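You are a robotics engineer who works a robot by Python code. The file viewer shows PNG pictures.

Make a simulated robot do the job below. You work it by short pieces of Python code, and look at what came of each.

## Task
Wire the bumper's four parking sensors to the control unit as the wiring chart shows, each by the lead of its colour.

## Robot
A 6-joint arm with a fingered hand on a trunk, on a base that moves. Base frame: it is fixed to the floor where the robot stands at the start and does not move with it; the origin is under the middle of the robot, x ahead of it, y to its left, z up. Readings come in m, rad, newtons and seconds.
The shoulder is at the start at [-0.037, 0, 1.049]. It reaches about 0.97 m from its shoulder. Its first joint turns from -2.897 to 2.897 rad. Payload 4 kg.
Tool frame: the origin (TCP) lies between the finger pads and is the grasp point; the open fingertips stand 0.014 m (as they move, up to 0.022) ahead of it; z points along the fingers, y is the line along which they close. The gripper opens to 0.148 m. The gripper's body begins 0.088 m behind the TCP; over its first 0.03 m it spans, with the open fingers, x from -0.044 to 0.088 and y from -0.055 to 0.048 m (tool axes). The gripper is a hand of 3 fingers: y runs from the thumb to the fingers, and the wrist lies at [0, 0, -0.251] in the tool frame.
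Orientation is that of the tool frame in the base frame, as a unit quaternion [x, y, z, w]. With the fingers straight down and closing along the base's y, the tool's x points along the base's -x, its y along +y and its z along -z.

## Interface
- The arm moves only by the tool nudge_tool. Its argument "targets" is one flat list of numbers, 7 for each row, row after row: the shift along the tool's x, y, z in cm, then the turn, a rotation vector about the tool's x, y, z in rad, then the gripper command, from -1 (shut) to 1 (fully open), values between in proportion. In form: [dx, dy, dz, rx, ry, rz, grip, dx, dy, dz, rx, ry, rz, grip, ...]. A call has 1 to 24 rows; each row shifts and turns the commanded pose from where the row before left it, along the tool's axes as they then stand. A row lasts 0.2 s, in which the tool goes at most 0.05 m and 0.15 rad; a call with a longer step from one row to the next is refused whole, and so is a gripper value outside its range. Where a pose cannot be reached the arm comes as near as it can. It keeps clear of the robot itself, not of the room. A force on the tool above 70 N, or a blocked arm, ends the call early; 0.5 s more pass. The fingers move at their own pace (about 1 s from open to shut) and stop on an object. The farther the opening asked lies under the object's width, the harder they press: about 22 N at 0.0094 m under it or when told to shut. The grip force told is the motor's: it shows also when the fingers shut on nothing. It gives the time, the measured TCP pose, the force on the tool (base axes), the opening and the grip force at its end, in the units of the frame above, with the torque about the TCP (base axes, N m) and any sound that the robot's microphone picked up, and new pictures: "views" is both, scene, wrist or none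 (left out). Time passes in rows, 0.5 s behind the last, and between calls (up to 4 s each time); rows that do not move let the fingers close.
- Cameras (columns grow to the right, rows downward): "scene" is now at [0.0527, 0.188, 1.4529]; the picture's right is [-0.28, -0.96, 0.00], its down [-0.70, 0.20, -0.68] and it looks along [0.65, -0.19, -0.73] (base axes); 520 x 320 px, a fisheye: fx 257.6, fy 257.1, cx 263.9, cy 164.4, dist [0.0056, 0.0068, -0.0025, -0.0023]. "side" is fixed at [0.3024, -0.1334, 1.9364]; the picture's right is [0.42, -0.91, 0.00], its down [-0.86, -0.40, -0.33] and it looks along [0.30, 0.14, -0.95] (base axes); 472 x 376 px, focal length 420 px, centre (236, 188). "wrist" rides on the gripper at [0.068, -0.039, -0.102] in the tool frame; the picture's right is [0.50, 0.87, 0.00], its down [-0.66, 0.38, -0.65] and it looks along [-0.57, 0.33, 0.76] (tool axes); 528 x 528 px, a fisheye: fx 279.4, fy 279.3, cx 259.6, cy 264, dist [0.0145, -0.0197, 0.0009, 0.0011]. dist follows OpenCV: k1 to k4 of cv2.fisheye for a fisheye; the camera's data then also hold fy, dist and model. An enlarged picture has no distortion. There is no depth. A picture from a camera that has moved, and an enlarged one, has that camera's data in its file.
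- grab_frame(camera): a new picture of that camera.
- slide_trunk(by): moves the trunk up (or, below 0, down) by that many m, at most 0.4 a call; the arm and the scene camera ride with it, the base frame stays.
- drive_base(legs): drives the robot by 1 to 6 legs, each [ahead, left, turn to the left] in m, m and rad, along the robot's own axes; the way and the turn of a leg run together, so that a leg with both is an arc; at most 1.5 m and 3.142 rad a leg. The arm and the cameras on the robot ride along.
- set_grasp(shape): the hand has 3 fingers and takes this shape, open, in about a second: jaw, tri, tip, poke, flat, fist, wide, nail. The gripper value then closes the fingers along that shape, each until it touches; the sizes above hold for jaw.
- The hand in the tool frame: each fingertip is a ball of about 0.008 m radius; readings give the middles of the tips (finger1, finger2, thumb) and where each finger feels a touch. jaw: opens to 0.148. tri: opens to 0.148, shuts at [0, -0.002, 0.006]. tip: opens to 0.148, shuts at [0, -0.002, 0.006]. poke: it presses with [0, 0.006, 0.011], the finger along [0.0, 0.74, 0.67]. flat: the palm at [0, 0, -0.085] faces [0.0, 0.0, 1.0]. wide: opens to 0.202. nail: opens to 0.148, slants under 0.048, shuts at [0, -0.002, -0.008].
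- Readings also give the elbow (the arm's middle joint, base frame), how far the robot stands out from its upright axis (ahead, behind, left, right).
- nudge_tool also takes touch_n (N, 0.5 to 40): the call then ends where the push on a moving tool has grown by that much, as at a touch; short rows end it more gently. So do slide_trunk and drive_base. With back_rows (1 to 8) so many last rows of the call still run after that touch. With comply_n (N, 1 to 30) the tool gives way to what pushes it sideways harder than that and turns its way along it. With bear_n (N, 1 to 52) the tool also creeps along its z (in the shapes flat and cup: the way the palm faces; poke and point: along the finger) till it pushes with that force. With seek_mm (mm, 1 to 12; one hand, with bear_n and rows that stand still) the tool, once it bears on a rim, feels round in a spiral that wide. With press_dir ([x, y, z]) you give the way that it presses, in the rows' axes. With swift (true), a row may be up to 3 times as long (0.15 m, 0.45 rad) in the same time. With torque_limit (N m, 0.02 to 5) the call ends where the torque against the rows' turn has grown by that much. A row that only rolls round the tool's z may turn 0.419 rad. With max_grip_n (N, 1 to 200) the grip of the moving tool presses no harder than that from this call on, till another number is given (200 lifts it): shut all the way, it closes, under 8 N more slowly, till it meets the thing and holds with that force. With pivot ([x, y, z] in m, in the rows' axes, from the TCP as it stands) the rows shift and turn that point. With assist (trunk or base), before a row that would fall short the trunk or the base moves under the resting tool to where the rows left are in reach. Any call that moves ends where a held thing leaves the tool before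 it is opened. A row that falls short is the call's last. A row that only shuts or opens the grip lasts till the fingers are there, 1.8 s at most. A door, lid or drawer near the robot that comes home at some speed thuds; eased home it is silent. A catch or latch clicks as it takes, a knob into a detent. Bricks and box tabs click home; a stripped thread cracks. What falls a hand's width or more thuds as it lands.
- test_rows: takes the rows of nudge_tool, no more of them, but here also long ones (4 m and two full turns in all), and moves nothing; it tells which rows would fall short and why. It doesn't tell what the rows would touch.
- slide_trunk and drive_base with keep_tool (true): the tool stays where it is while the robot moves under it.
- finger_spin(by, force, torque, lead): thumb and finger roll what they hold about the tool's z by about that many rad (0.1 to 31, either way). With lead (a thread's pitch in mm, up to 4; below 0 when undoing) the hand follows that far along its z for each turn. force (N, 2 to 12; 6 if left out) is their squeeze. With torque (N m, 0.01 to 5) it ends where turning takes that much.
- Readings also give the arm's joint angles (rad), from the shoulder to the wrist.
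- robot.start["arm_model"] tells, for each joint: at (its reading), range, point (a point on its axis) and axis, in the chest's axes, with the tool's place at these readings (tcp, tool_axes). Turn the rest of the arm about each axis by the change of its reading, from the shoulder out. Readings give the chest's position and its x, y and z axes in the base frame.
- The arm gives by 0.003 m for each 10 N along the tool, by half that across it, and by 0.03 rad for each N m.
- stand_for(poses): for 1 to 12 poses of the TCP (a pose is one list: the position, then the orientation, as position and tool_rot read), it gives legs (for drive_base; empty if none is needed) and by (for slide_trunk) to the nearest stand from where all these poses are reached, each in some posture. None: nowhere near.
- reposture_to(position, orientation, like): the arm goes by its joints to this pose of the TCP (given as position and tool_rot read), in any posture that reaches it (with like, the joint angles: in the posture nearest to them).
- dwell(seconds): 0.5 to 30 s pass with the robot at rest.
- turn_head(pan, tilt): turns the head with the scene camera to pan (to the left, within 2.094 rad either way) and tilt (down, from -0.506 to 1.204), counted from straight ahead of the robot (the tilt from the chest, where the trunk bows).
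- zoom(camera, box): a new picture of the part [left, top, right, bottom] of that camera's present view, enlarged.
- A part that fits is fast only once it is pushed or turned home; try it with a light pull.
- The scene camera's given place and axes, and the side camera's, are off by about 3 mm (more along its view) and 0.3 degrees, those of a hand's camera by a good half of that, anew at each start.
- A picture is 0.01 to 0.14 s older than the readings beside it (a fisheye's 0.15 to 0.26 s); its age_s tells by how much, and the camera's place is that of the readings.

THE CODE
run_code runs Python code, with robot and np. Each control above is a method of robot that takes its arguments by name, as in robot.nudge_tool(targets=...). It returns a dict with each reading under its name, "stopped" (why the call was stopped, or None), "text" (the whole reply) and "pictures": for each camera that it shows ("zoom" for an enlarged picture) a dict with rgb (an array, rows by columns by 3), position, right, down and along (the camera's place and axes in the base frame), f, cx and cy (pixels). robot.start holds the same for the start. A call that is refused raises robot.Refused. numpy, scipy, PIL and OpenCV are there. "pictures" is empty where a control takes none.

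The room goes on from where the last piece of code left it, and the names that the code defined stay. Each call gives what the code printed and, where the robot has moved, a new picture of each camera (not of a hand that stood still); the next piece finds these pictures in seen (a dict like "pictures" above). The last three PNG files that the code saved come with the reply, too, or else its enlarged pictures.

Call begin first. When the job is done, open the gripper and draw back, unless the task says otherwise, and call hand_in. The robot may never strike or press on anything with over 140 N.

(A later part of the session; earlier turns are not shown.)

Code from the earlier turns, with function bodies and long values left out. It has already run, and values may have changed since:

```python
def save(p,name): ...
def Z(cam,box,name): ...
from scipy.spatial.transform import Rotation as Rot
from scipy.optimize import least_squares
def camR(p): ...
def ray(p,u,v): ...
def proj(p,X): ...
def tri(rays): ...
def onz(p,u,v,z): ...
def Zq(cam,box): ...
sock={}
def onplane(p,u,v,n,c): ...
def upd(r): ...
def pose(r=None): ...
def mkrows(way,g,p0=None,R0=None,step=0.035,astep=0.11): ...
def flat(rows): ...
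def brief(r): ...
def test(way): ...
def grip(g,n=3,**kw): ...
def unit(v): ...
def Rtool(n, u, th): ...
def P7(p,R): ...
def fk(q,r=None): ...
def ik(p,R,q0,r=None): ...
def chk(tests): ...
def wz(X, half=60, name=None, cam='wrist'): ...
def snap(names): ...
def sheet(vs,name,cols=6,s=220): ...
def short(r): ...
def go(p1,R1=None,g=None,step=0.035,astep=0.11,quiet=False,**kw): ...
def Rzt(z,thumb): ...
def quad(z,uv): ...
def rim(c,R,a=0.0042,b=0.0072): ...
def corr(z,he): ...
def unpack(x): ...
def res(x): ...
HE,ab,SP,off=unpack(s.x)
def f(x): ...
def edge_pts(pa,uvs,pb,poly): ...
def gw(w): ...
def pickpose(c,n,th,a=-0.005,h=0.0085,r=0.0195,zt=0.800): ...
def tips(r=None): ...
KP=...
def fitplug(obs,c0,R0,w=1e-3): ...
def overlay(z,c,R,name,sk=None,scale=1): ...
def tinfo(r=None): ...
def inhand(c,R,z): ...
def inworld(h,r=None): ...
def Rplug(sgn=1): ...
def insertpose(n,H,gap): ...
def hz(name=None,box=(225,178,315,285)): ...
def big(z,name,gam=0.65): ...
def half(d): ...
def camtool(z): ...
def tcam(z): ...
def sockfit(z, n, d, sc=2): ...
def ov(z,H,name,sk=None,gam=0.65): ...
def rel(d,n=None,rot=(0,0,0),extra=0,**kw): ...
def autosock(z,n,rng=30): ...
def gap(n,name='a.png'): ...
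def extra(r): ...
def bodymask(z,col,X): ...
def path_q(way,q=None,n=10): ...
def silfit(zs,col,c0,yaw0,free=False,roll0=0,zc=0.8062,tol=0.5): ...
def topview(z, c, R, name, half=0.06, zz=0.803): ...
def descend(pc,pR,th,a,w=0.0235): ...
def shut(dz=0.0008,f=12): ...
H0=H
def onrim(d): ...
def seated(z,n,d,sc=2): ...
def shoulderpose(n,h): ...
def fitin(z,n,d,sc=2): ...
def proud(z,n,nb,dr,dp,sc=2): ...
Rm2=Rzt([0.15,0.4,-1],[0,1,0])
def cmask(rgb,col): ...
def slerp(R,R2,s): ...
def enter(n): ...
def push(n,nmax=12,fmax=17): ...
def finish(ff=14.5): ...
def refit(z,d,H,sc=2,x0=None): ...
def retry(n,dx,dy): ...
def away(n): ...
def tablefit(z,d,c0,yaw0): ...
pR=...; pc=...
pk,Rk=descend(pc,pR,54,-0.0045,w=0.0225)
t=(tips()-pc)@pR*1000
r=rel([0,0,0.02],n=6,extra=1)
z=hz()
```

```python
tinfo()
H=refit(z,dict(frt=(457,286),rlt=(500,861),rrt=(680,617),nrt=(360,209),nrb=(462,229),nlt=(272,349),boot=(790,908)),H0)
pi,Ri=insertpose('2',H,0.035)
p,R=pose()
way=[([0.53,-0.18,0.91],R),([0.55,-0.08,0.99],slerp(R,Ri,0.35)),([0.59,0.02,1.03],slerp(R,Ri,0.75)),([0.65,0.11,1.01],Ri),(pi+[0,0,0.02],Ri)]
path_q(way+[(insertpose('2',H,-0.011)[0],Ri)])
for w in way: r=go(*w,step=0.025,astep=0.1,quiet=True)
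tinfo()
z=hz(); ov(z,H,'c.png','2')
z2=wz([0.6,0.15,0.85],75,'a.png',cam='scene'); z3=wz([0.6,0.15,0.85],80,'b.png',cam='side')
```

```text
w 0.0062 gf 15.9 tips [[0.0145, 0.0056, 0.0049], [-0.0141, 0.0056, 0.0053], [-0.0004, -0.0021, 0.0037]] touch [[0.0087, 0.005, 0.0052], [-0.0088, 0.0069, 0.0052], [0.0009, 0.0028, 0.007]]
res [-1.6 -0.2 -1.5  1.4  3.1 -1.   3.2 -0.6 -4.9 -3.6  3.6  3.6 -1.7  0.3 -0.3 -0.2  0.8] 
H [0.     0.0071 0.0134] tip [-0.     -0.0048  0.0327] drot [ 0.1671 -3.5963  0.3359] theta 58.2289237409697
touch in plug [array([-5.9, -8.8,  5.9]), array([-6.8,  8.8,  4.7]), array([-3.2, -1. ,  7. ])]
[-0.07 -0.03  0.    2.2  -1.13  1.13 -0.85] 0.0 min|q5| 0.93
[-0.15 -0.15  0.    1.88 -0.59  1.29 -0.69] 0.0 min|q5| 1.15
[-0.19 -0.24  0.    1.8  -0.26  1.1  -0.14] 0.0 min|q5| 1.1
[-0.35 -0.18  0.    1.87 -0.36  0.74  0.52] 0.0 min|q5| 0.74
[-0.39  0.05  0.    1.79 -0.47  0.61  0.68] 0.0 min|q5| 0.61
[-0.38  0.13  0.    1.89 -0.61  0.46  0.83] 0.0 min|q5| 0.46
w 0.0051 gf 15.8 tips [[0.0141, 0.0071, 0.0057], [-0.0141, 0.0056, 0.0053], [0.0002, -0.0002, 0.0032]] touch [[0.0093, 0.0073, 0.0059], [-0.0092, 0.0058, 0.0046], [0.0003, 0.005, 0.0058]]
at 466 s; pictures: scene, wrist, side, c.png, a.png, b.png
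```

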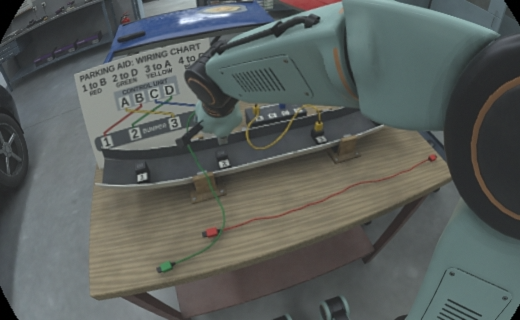

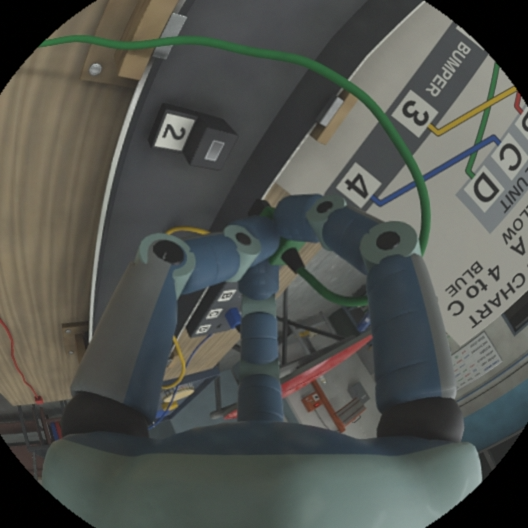

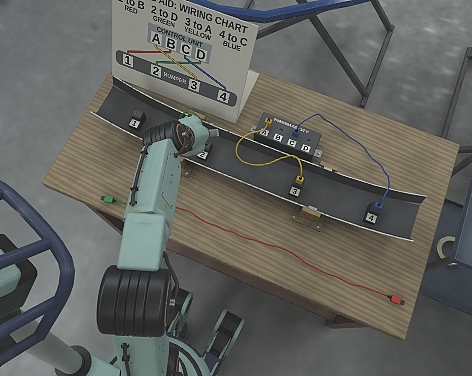

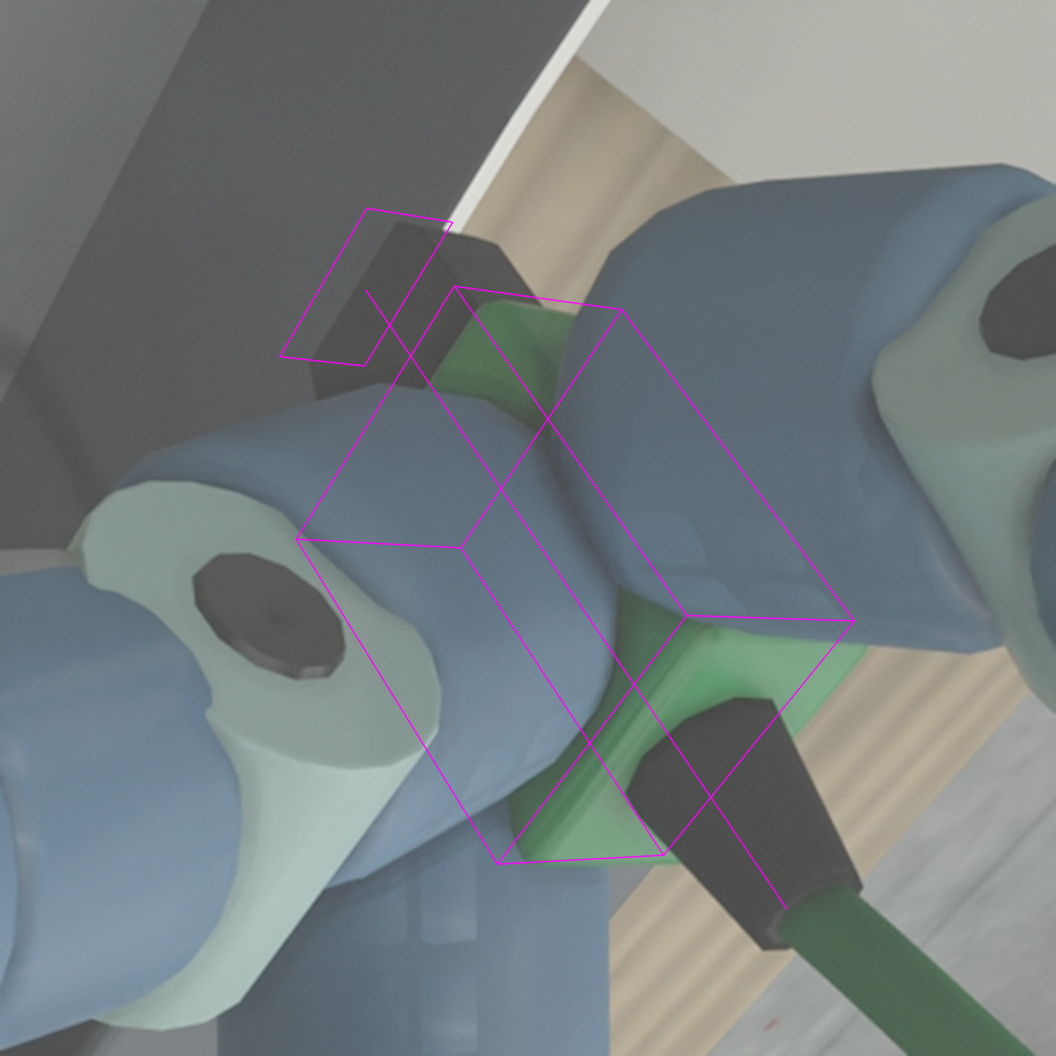

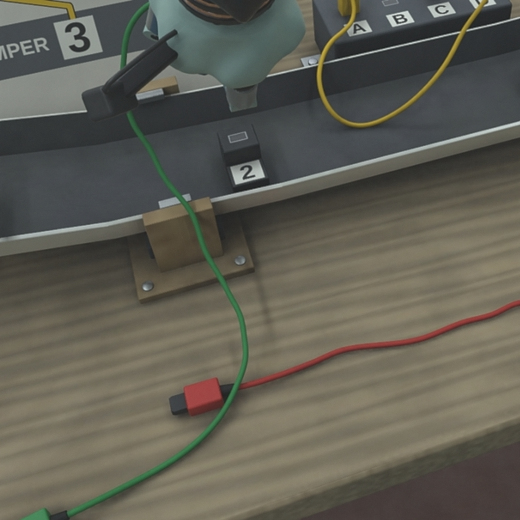

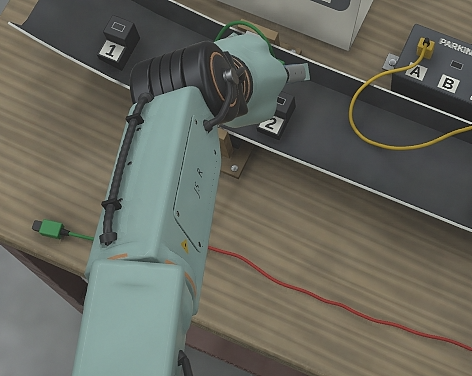

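```python
H=refit(z,dict(frt=(484,297),rlt=(528,867),rrt=(707,627),nrt=(397,221),nrb=(499,243),nlt=(310,362),boot=(810,917)),H)
pi,Ri=insertpose('2',H,0.015); go(pi,Ri,step=0.01,quiet=True)
d,z=enter('2')
```

```text
res [ 0.7  0.4 -2.2  1.8  1.3 -1.3  2.6  0.  -5.3 -4.   3.3  2.9 -0.4  0.  -0.3  0.6  0.2] 
H [-0.      0.009   0.0139] tip [-0.0001 -0.0025  0.0335] drot [-0.8307  1.4596  0.0355] theta 59.68891523939213
touch in plug [array([-6.1, -9.5,  5.1]), array([-6.4,  8.9,  7.8]), array([-5. , -0.6,  7.5])]
sock shift [-1.44 -1.07 -0.82] [-0.1  0.   0.5 -0.  -2.1 -1.5 -1.2]
tip-sock [ 1.08 -1.68  8.38] [-0.   0.2  0. ]
sock shift [0.37 0.44 0.12] [ 0.  -0.  -0.1  0.1  0.5  0.6  0.2]
tip-sock [-1.32  2.32  3.45] [-0.   0.1  0.1]
sock shift [-0.59  0.78 -1.11] [-0.1 -0.1  0.2  0.4 -0.8  1.1 -1.6]
tip-sock [0.15 1.58 1.78] [-0.   0.1  0.1]
t 472.1 p [0.7061, 0.1532, 0.8814] F [0.1, 0.8, 0.9] T [0.05, -0.01, 0.04] w 0.0054 gf 15.9 stop stopped in row 7: the force on the tool changed by as much as was asked; the commanded pose now lies on the row's line, as far along as the tool got {'touch': [[0.0086, 0.0065, 0.0055], [-0.0092, 0.006, 0.0052], [0.0004, 0.0052, 0.0068]]}
sock shift [-0.15  0.34 -0.38] [-0.  -0.   0.1  0.2 -0.2  0.5 -0.5]
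tip-sock [ 0.15 -0.72 -2.94] [-0.1  0.1  0.1]
if at the rim plane: [-2.8   1.27  0.  ]
at 472 s; pictures: scene, wrist, side, a.png
```

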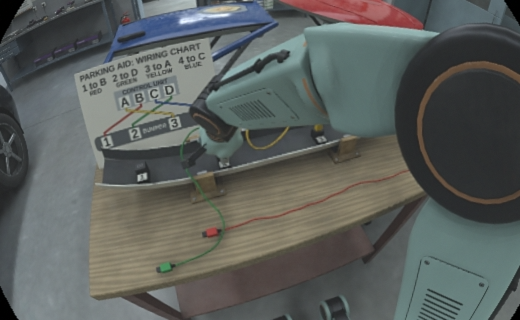

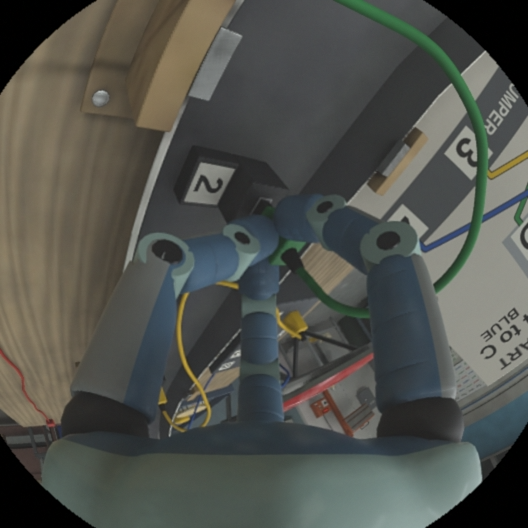

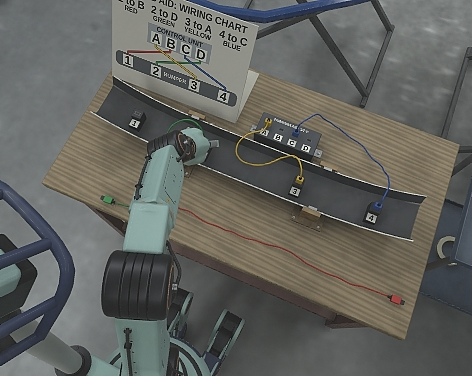

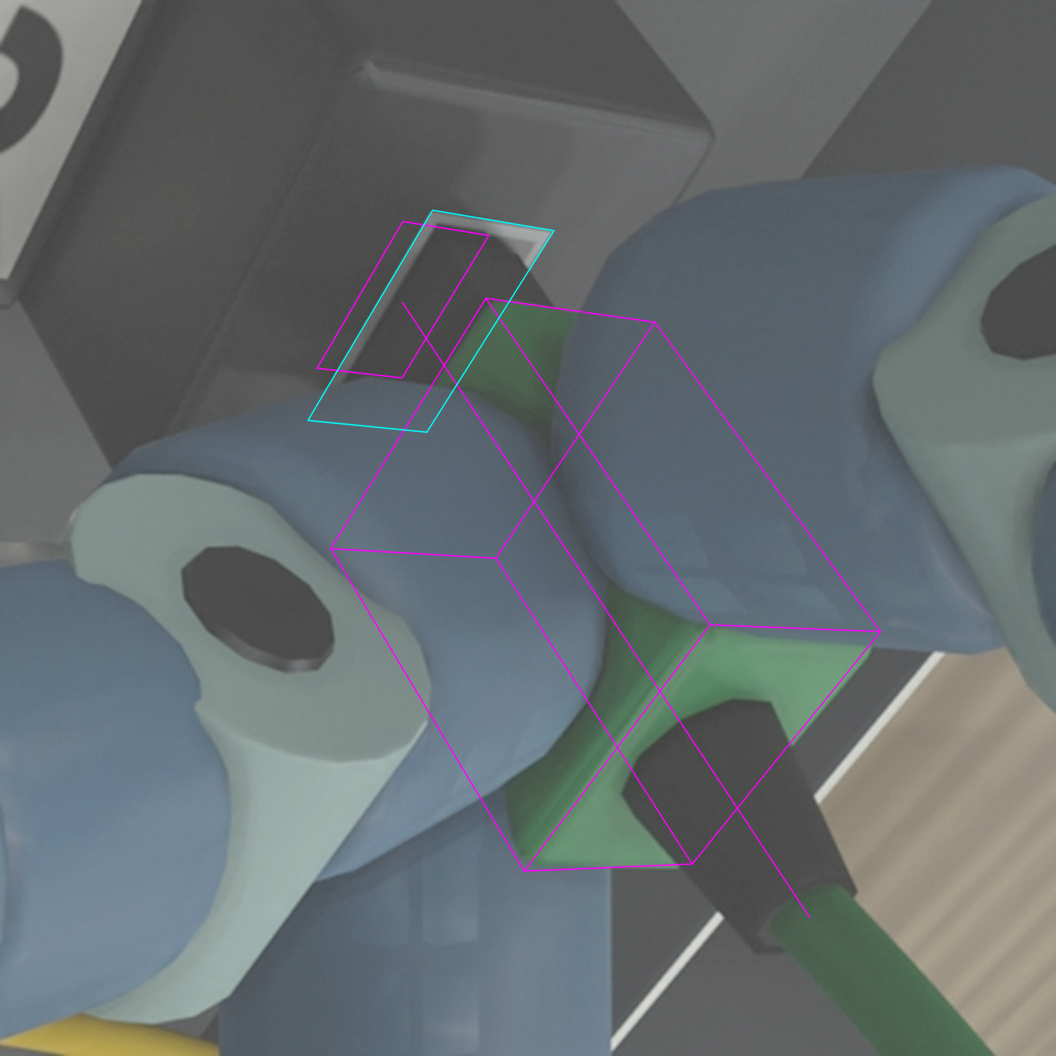

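```python
r=push('2'); tinfo()
if r.get('heard')=='snap':
    finish(13.5); z2s=away('2')
else:
    z=hz(); ov(z,H,'a.png','2')
```

```text
seat z 0.8736
[0.7058, 0.1533, 0.881] [-0.68  0.02  3.77] 0.0047 None {}
[0.7056, 0.1542, 0.8795] [-1.22 -0.18  5.76] 0.0046 None {}
[0.706, 0.1529, 0.8795] [-1.24  0.09  5.46] 0.0046 None {}
[0.7058, 0.1535, 0.8785] [-1.8   0.27  7.1 ] 0.0046 None {}
[0.7068, 0.1534, 0.8771] [-1.99 -0.87 10.03] 0.0049 None {}
[0.7063, 0.1538, 0.8765] [-2.49  0.26 11.8 ] 0.005 None {}
[0.7071, 0.1534, 0.8738] [-2.16  0.36  9.98] 0.0054 None {'heard': 'snap'}
w 0.0054 gf 15.9 tips [[0.0148, 0.0081, 0.0052], [-0.0133, 0.0072, 0.0052], [0.0, 0.0021, 0.0028]] touch [[0.0087, 0.0085, 0.0054], [-0.0096, 0.0066, 0.0051], [-0.0005, 0.0059, 0.0058]]
[0.7071, 0.1533, 0.8733] [-2.14, 0.71, 9.88] None {}
[0.7047, 0.1539, 0.8716] [-1.34, 0.05, 12.8] None {}
[0.7048, 0.1541, 0.8713] [-1.92, -0.92, 13.93] None {}
up [0.7048, 0.1539, 0.8716] [-1.43, 0.45, 10.86] None {}
up [0.7049, 0.1539, 0.8718] [-0.92, 1.09, 8.96] None {}
up [0.7052, 0.1541, 0.872] [-2.05, -1.11, 6.33] None {}
up [0.7068, 0.1529, 0.8734] [-1.6, 0.21, 4.64] None {}
up [0.7069, 0.1529, 0.8736] [-2.09, 0.72, 2.22] None {}
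up [0.7072, 0.1528, 0.8739] [-2.6, 1.4, 0.59] None {}
up [0.7076, 0.1547, 0.8734] [-1.74, 0.39, -2.74] None {}
t 490.2 p [0.7071, 0.1535, 0.8725] F [-0.2, 0.9, 0.0] T [0.0, 0.01, -0.04] w 0.0233 gf 0.1 stop None {}
{}
at 495 s; pictures: scene, wrist, side, a.png
```

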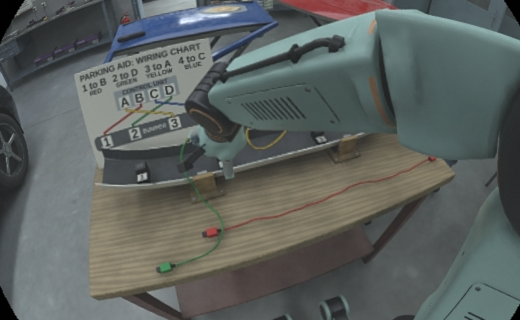

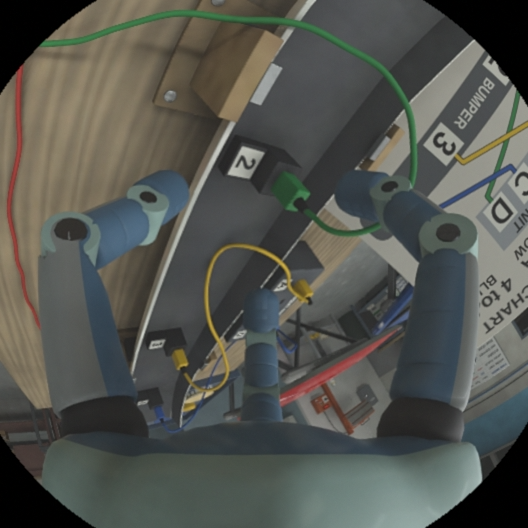

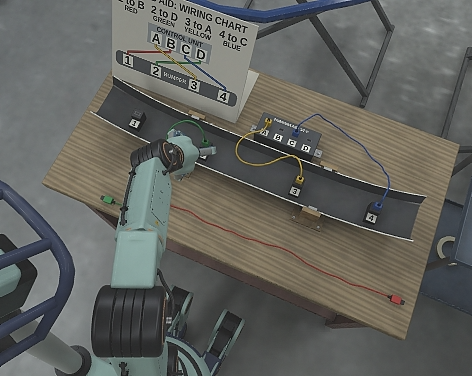

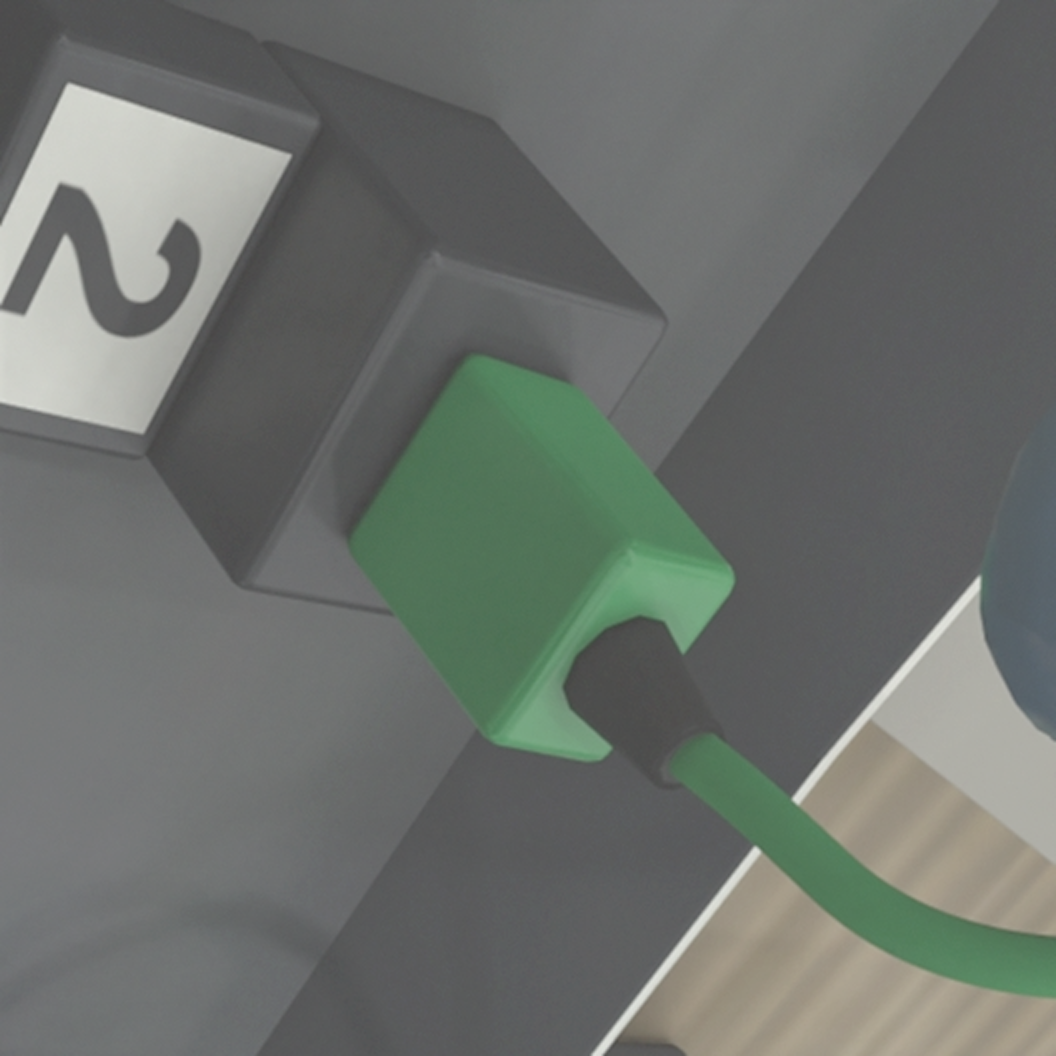

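```python
go([0.61,0.16,1.0],step=0.015,quiet=True)
zs=wz([0.475,0.34,0.806],22,cam='scene')
pc,pR=silfit([zs],'g',[0.475,0.34,0.806],1.6,tol=1.5)
pk,Rk=pickpose(pc,pR[:,0],55)
path_q([([0.53,0.27,0.99],Rm2),(pk+[0,0,0.1],Rk),(pk,Rk)])
go([0.53,0.27,0.99],Rm2,quiet=True)
go(pk+[0,0,0.11],Rk,quiet=True,g=-0.1)
go(pk+[0,0,0.05],Rk,step=0.012,touch_n=3)
z=wz(pc,60)
pc,pR=silfit([z],'g',pc,1.6,tol=1.2); overlay(z,pc,pR,'a.png'); topview(z,pc,pR,'b.png')
```

```text
plug [0.466  0.3394 0.8062] yaw,roll,pitch [93.9  0.3  0.1] rms mm 0.51
[-0.57 -0.15  0.    1.86  0.16  0.92  2.01] 0.0 min|q5| 0.87
[-0.41 -0.05  0.    2.23  1.25  0.86  0.97] 0.0 min|q5| 0.79
[-0.39  0.18  0.    2.31  1.5   0.82  0.56] 0.0 min|q5| 0.82
t 505.2 p [0.4632, 0.3336, 0.8661] F [-0.5, 0.3, -0.2] T [0.0, -0.03, -0.03] w 0.0666 gf 0.1 stop None {}
   err mm [-3.1283 -1.4661 -3.8282] deg 0.38 q [-0.4, 0.065, 0.0, 2.283, 1.377, 0.833, 0.747]
plug [0.4704 0.3386 0.8062] yaw,roll,pitch [95.4  0.2  0. ] rms mm 0.31
at 505 s; pictures: scene, wrist, side, a.png, b.png
```

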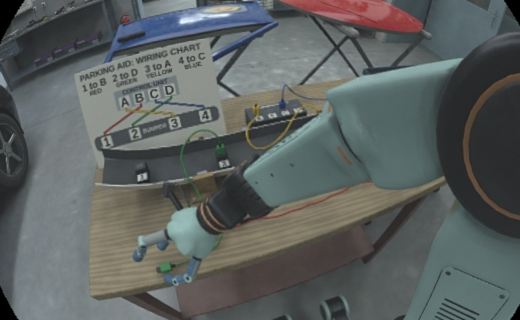

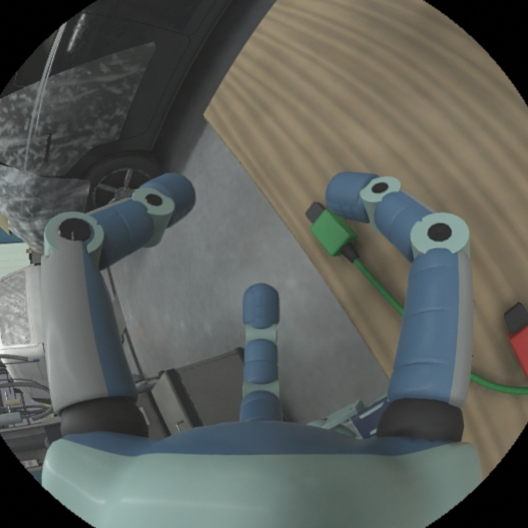

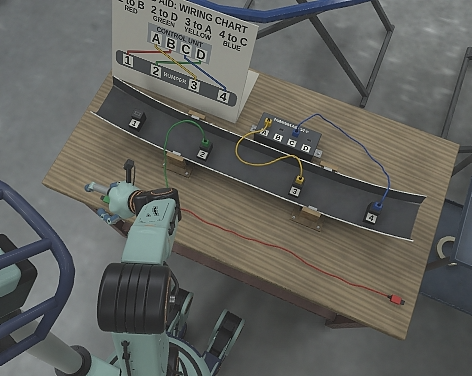

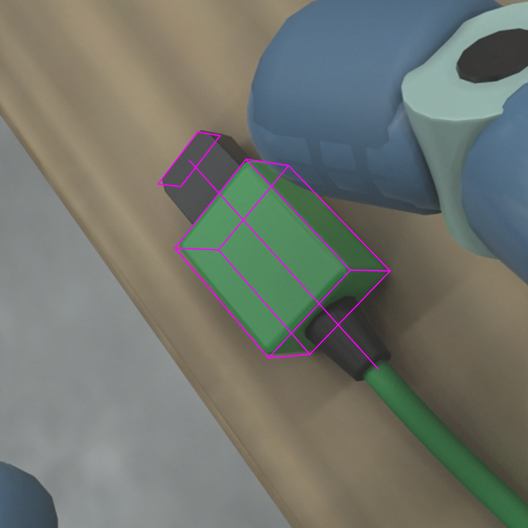

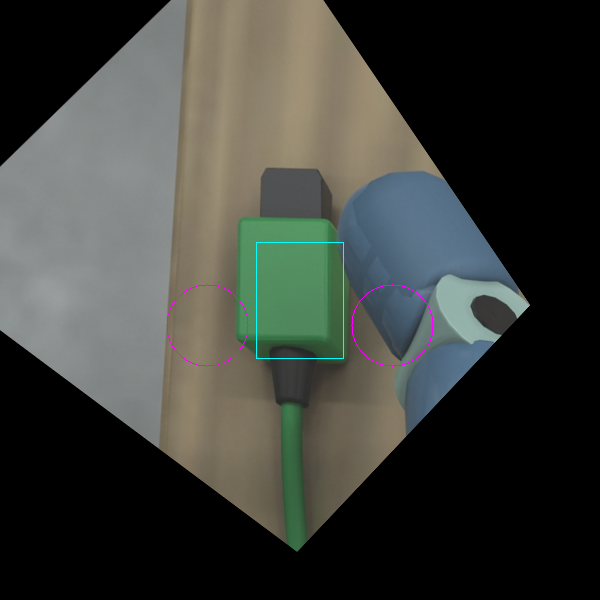

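```python
pk,Rk=descend(pc,pR,55,-0.0045,w=0.0225)
r=rel([0,0,-0.0008],n=1,extra=2); brief(r); t=(tips()-pc)@pR*1000; print(t.round(1))
assert t[:2,2].max()<4.6
shut(f=16)
r=rel([0,0,0.02],n=6,extra=1); brief(r); tinfo()
z=hz(); ov(z,H0,'a.png')
```

```text
t 511.9 p [0.4705, 0.3353, 0.8184] F [-0.7, 1.0, 2.2] T [0.02, 0.02, 0.02] w 0.0229 gf 0.1 stop stopped in row 9: the force on the tool changed by as much as was asked; the commanded pose now lies on the row's line, as far along as the tool got {'touch': [[0.0188, 0.0148, 0.0094], [-0.0179, 0.0158, 0.0102], None]}
   err mm [-0.2817  0.7804  3.8814] deg 0.41 q [-0.377, 0.197, 0.0, 2.276, 1.457, 0.843, 0.572]
[[ -4.2 -17.    2.9]
 [ -3.9  17.4   1. ]
 [ 12.6  -0.3  24.5]]
t 512.8 p [0.4705, 0.3351, 0.8187] F [-0.2, -0.1, 4.3] T [0.02, 0.03, 0.03] w 0.0226 gf 0.0 stop None {'touch': [[0.0195, 0.0152, 0.0095], [-0.0195, 0.0154, 0.01], None]}
[[ -3.7 -17.    1.6]
 [ -4.1  16.2   1.5]
 [ 12.4  -0.3  24.8]]
t 515.0 p [0.4713, 0.3353, 0.8163] F [-0.7, 1.0, 1.0] T [0.04, 0.0, 0.01] w 0.0109 gf 15.6 stop None {'touch': [[0.0089, 0.0056, 0.0053], [-0.0088, 0.0053, 0.0047], [-0.0007, 0.0014, 0.0065]]}
[[ -3.6 -14.5   2.9]
 [ -3.9  13.5   2.6]
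 [  1.   -0.4  11.4]]
t 516.5 p [0.4703, 0.3349, 0.8369] F [0.2, -0.6, -0.5] T [-0.04, 0.02, 0.01] w 0.0109 gf 16.2 stop None {'touch': [[0.009, 0.0053, 0.0051], [-0.009, 0.0064, 0.0036], [-0.0007, 0.0012, 0.0065]]}
w 0.0109 gf 16.2 tips [[0.0139, 0.0061, 0.0039], [-0.0144, 0.006, 0.0044], [-0.0001, -0.0036, 0.0028]] touch [[0.009, 0.0053, 0.0051], [-0.009, 0.0064, 0.0036], [-0.0007, 0.0012, 0.0065]]
at 516 s; pictures: scene, wrist, side, a.png
```

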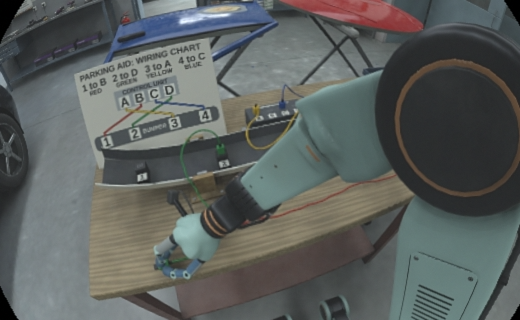

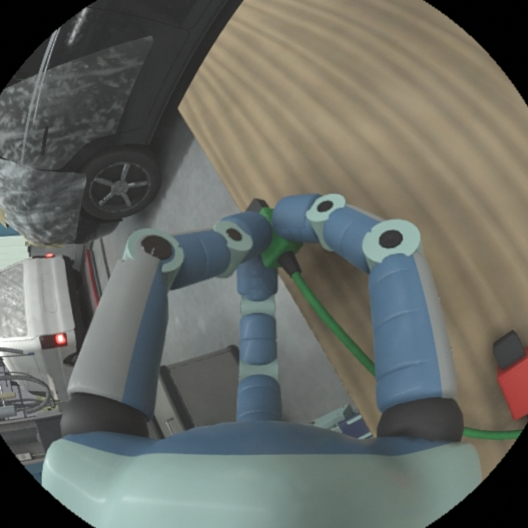

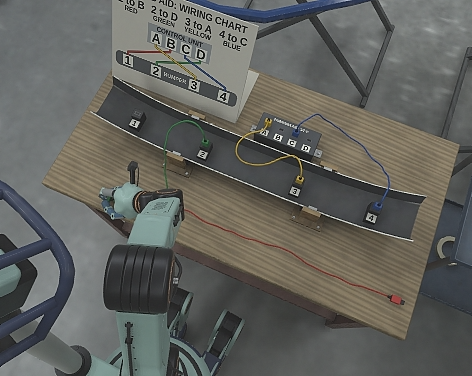

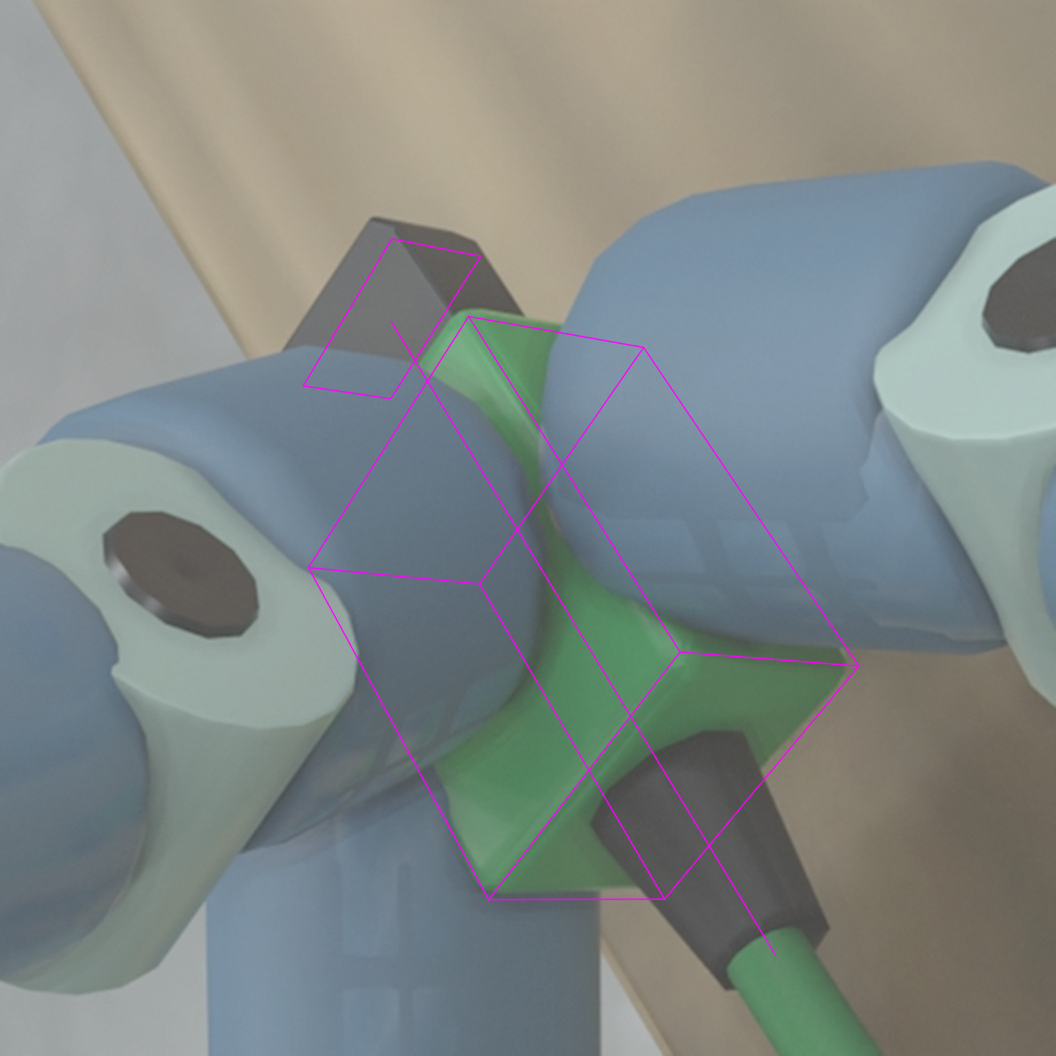

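```python
H=refit(z,dict(frt=(460,306),rlt=(485,898),rrt=(679,648),rrb=(852,657),nrt=(372,217),nrb=(474,241),boot=(775,952)),H0)
pi,Ri=insertpose('D',H,0.035)
p,R=pose()
way=[([0.48,0.31,0.92],R),([0.53,0.25,1.05],slerp(R,Ri,0.15)),([0.60,0.14,1.19],slerp(R,Ri,0.6)),([0.68,-0.01,1.15],Ri),([0.76,-0.10,1.04],Ri),([0.80,-0.106,0.98],Ri)]
path_q(way)
for w in way: r=go(*w,step=0.025,astep=0.1,quiet=True)
brief(r)
z=hz(); ov(z,H,'c.png','D')
z2=wz([0.78,0.0,0.92],65,'a.png',cam='scene'); z3=wz([0.78,0.0,0.9],70,'b.png',cam='side')
```

```text
res [-0.2  0.2  0.  -2.2 -0.4  1.4  0.9  0.7  3.2  2.9 -3.5 -1.5 -0.7 -0.8  1.3 -0.2  0. ] 
H [0.    0.007 0.011] tip [ 0.0005 -0.0043  0.0307] drot [-0.2253 -1.8494 -1.0726] theta 59.912151262728976
touch in plug [array([-4.1, -9.2,  4.2]), array([-6.3,  8.7,  4.5]), array([-1. ,  0.5,  7.3])]
[-0.32 -0.03  0.    2.2   1.19  0.96  0.94] 0.0 min|q5| 0.85
[-0.23 -0.12  0.    1.77  0.76  1.3   1.21] 0.0 min|q5| 0.98
[-0.25  0.01  0.    1.01  0.17  1.74  0.84] 0.0 min|q5| 1.35
[ 0.01 -0.14  0.    1.39 -0.01  1.14 -0.02] 0.0 min|q5| 1.14
[ 0.23  0.09  0.    1.41  0.17  0.91 -0.29] 0.0 min|q5| 0.91
[ 0.22  0.23  0.    1.38  0.18  0.8  -0.29] 0.0 min|q5| 0.8
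t 528.2 p [0.8021, -0.1056, 0.9773] F [-0.2, 0.2, -0.1] T [0.0, 0.03, 0.02] w 0.0104 gf 16.2 stop None {'touch': [[0.0097, 0.0062, 0.004], [-0.0096, 0.0053, 0.0041], [0.0001, 0.0023, 0.0059]]}
at 528 s; pictures: scene, wrist, side, c.png, a.png, b.png
```

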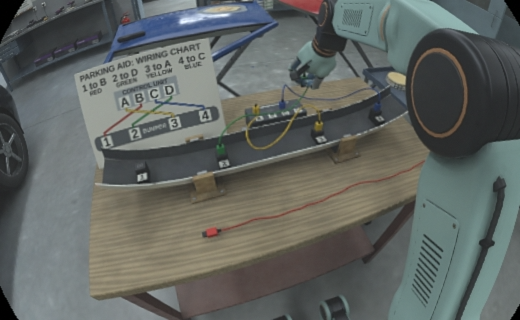

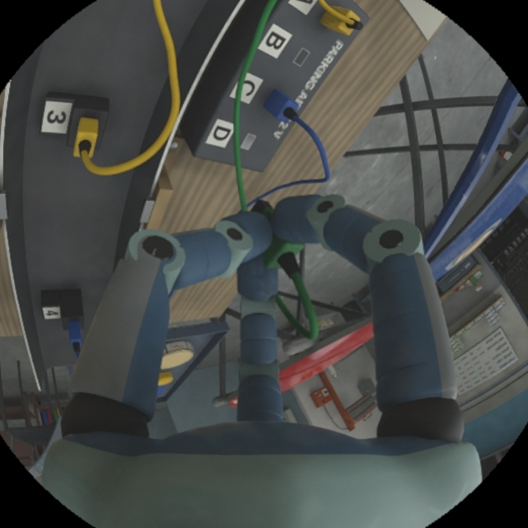

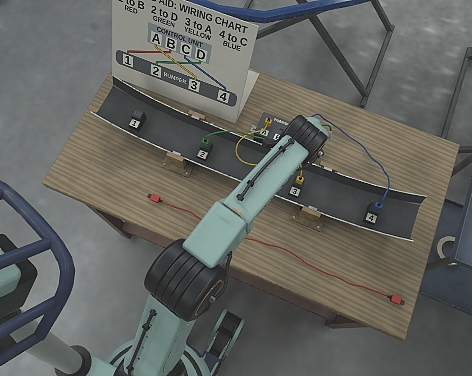

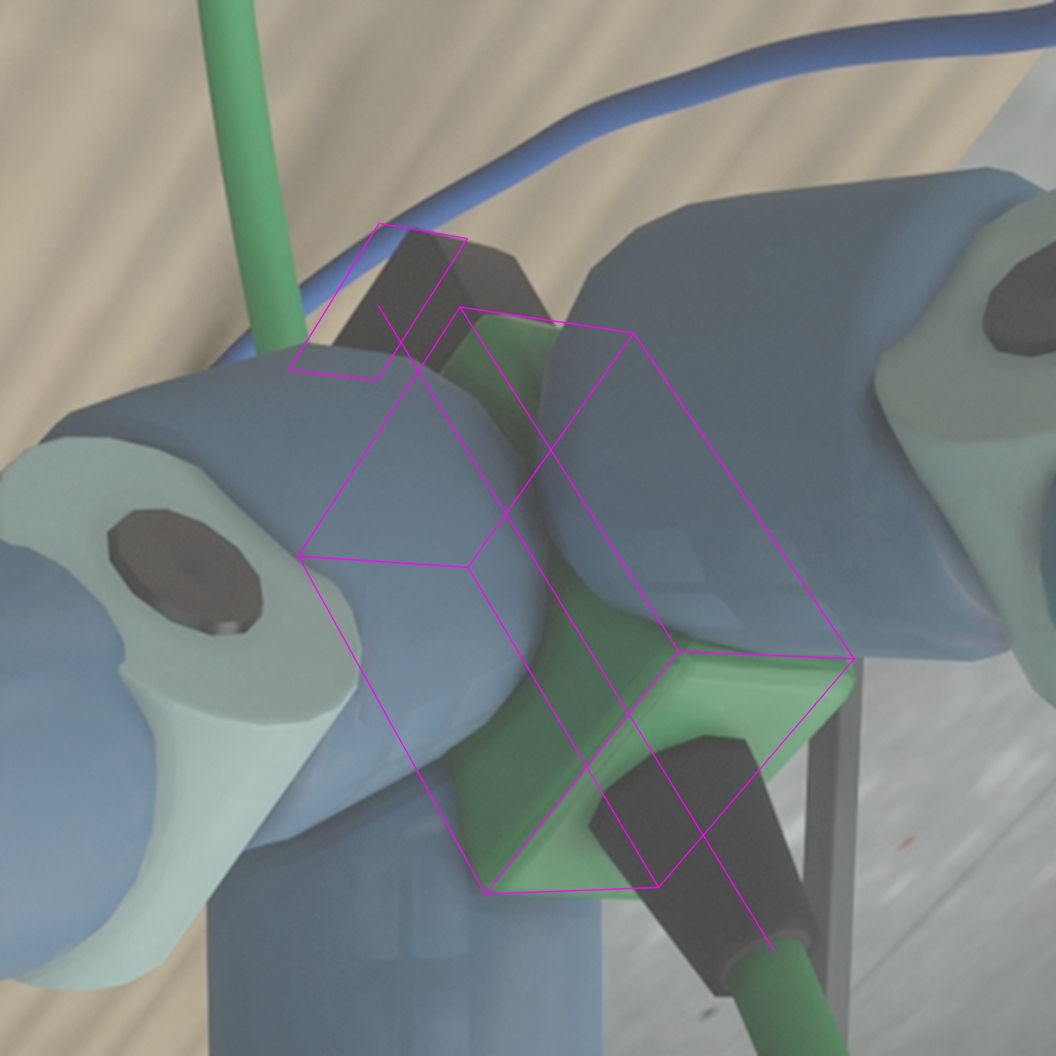

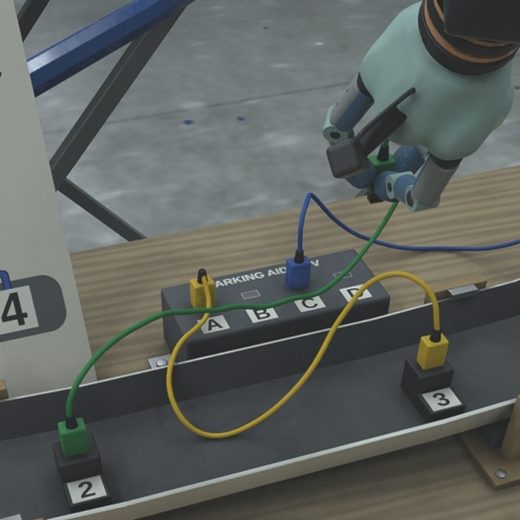

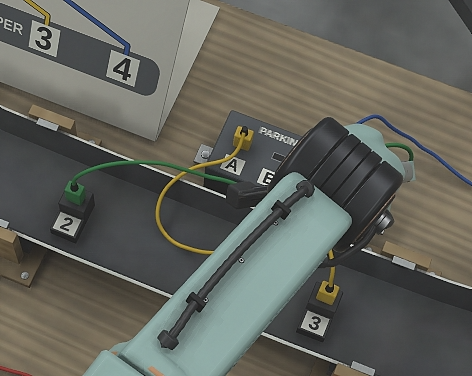

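```python
H=refit(z,dict(frt=(480,313),rlt=(487,898),rrt=(678,652),rrb=(858,667),nrt=(410,229),nrb=(514,257),boot=(768,960)),H)
pi,Ri=insertpose('D',H,0.05)
go([0.825,-0.106,0.955],Ri,step=0.01,quiet=True,touch_n=3)
r=go(pi,Ri,step=0.01,touch_n=3)
z2=wz([0.83,-0.07,0.89],40,'a.png',cam='scene'); z=wz(sock['D']+[0,0,0.02],110,'b.png')
```

```text
res [ 1.1  0.2  0.3 -1.2 -1.8  0.3  1.9  1.5  2.6  2.7 -3.9 -2.1 -0.5 -0.9  0.7  0.3  0. ] 
H [-0.      0.0081  0.0111] tip [ 0.0005 -0.0019  0.0315] drot [-1.1681  4.1672  0.1034] theta 64.07342667215417
touch in plug [array([ -5.3, -10.1,   4.3]), array([-5.3,  9.2,  6. ]), array([-2.2, -0.5,  7.4])]
t 531.8 p [0.8454, -0.1065, 0.9328] F [0.2, -0.3, -0.8] T [0.04, 0.0, -0.04] w 0.0104 gf 15.7 stop None {'touch': [[0.0098, 0.0063, 0.0045], [-0.0089, 0.006, 0.0037], [0.0003, 0.0018, 0.0056]]}
   err mm [ 0.667  -0.7058 -0.3855] deg 0.28 q [0.18, 0.415, 0.0, 1.178, 0.101, 0.873, -0.199]
at 532 s; pictures: scene, wrist, side, a.png, b.png
```

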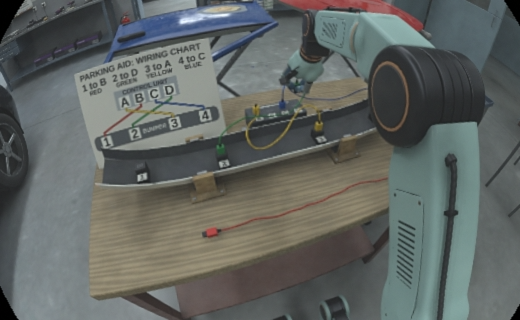

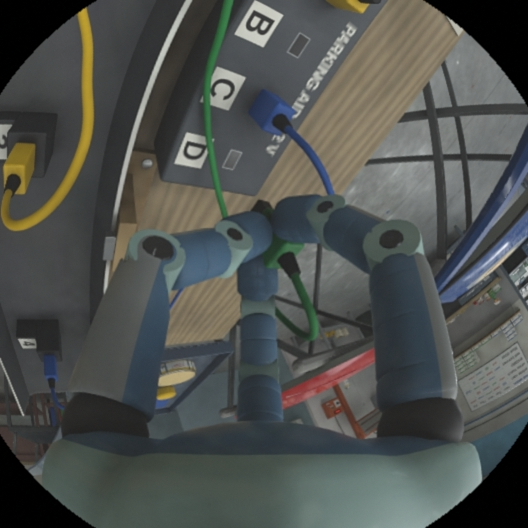

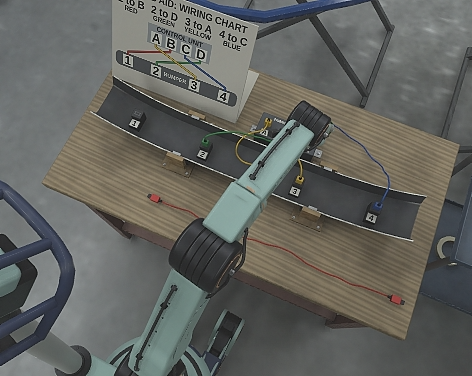

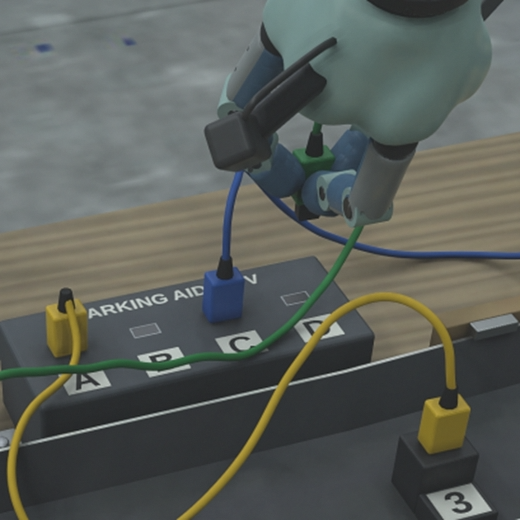

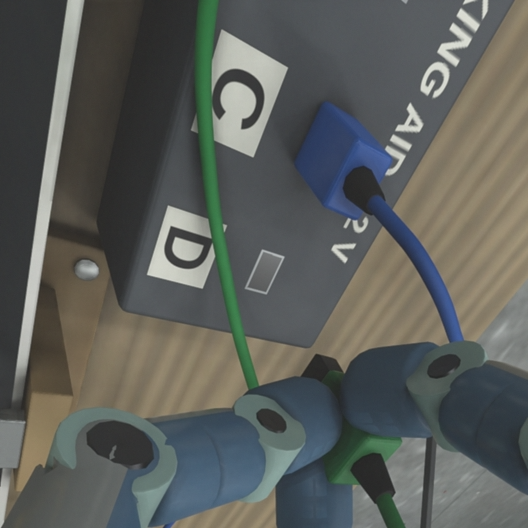

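```python
pi,Ri=insertpose('D',H,0.014)
r=go(pi,Ri,step=0.005,touch_n=2.5)
z=hz(); ov(z,H,'c.png','D')
z2=wz([0.84,-0.08,0.88],32,'a.png',cam='scene')
```

```text
t 533.8 p [0.8437, -0.1051, 0.8969] F [0.5, -0.2, -0.4] T [-0.01, 0.0, 0.03] w 0.0104 gf 16.1 stop None {'touch': [[0.0089, 0.0057, 0.0039], [-0.0091, 0.0057, 0.0042], [-0.0001, 0.0023, 0.0059]]}
   err mm [-1.033   0.6942 -0.2855] deg 0.28 q [0.176, 0.435, 0.0, 1.251, 0.108, 0.782, -0.208]
at 534 s; pictures: scene, wrist, side, c.png, a.png
```

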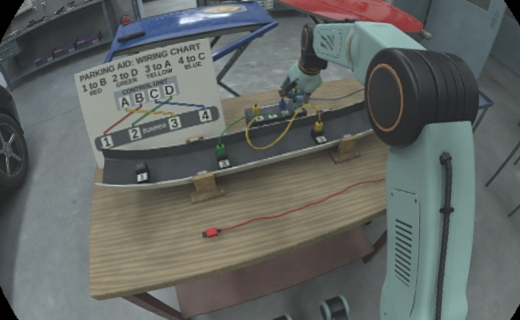

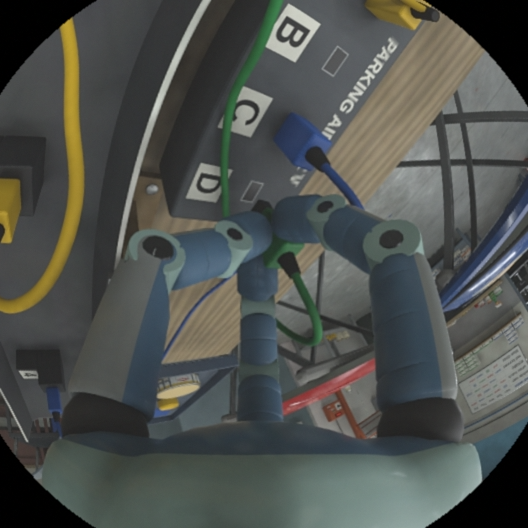

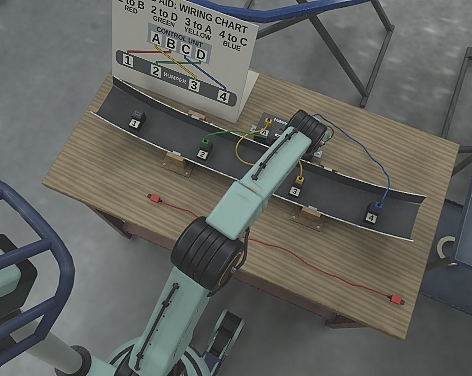

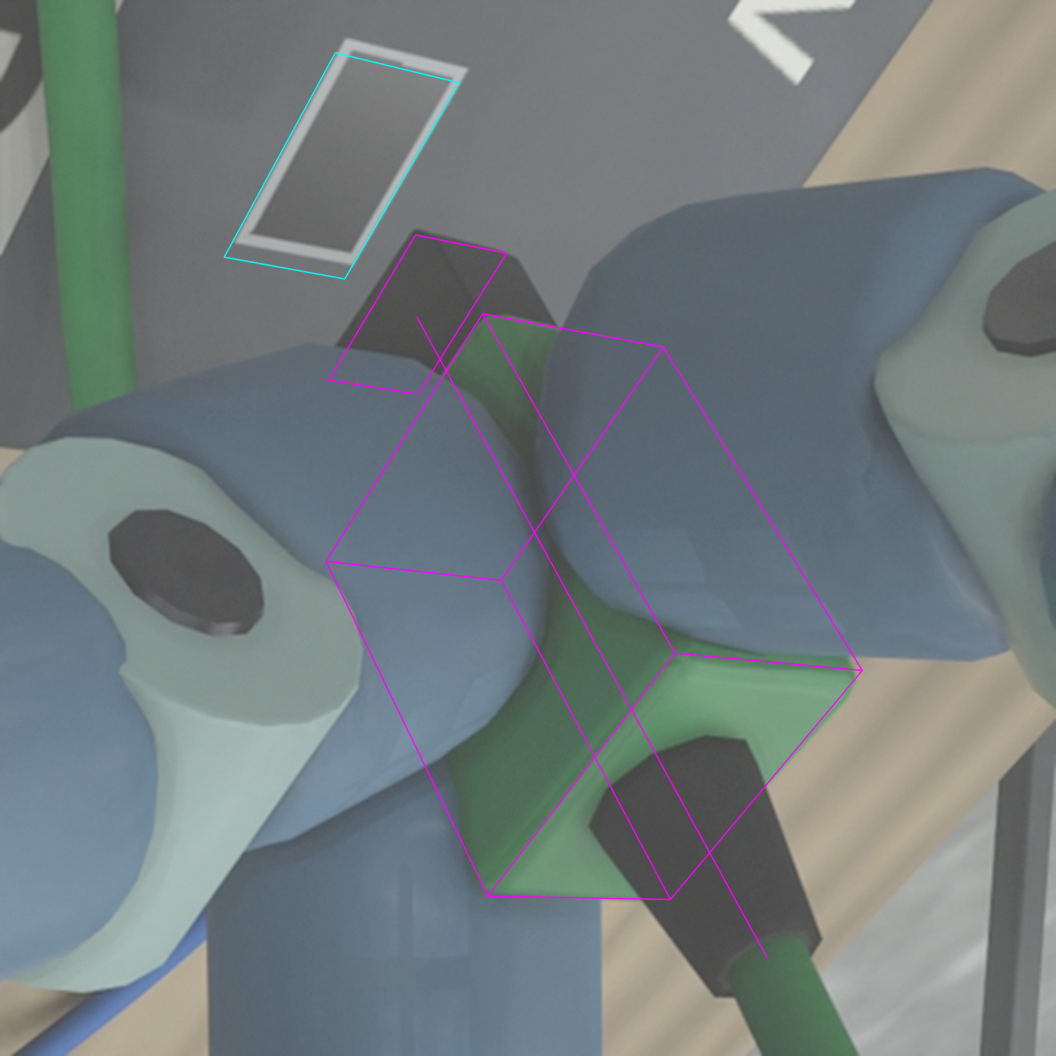

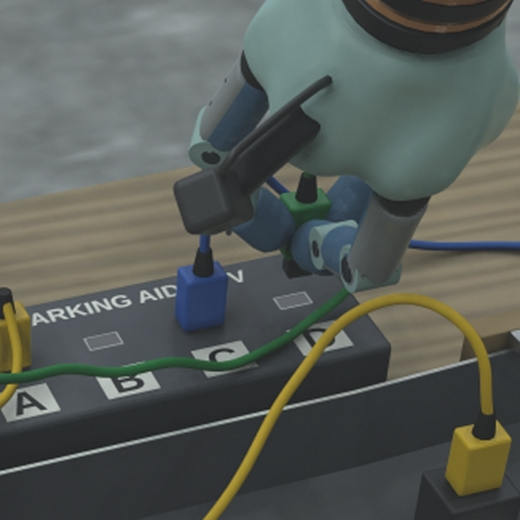

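```python
d,z=enter('D')
z2=wz([0.84,-0.08,0.88],28,'b.png',cam='scene')
```

```text
sock shift [ 0.19  0.79 -0.28] [-0.  -0.  -0.1  0.2  0.3  1.1 -0.4]
tip-sock [-0.65 -0.31  7.19] [0.1 0.  0.2]
sock shift [ 0.26  1.29 -0.53] [-0.  -0.1 -0.1  0.4  0.4  1.8 -0.8]
tip-sock [-0.72  0.09  4.54] [0.1 0.  0.2]
sock shift [ 0.15  0.93 -0.42] [-0.  -0.1 -0.1  0.3  0.2  1.3 -0.6]
tip-sock [-0.06 -0.02  3.1 ] [0.2 0.1 0.1]
t 538.0 p [0.8459, -0.1047, 0.882] F [-0.1, -0.9, 0.8] T [0.03, -0.02, 0.03] w 0.0103 gf 15.8 stop stopped in row 7: the force on the tool changed by as much as was asked; the commanded pose now lies on the row's line, as far along as the tool got {'touch': [[0.0091, 0.0046, 0.0034], [-0.0081, 0.0051, 0.0042], [0.0005, 0.0034, 0.0059]]}
sock shift [0.9  0.53 0.53] [ 0.1  0.  -0.3 -0.   1.3  0.8  0.8]
tip-sock [ 0.28  0.7  -1.72] [ 0.1 -0.   0.3]
if at the rim plane: [-1.24  1.86  0.  ]
at 538 s; pictures: scene, wrist, side, a.png, b.png
```

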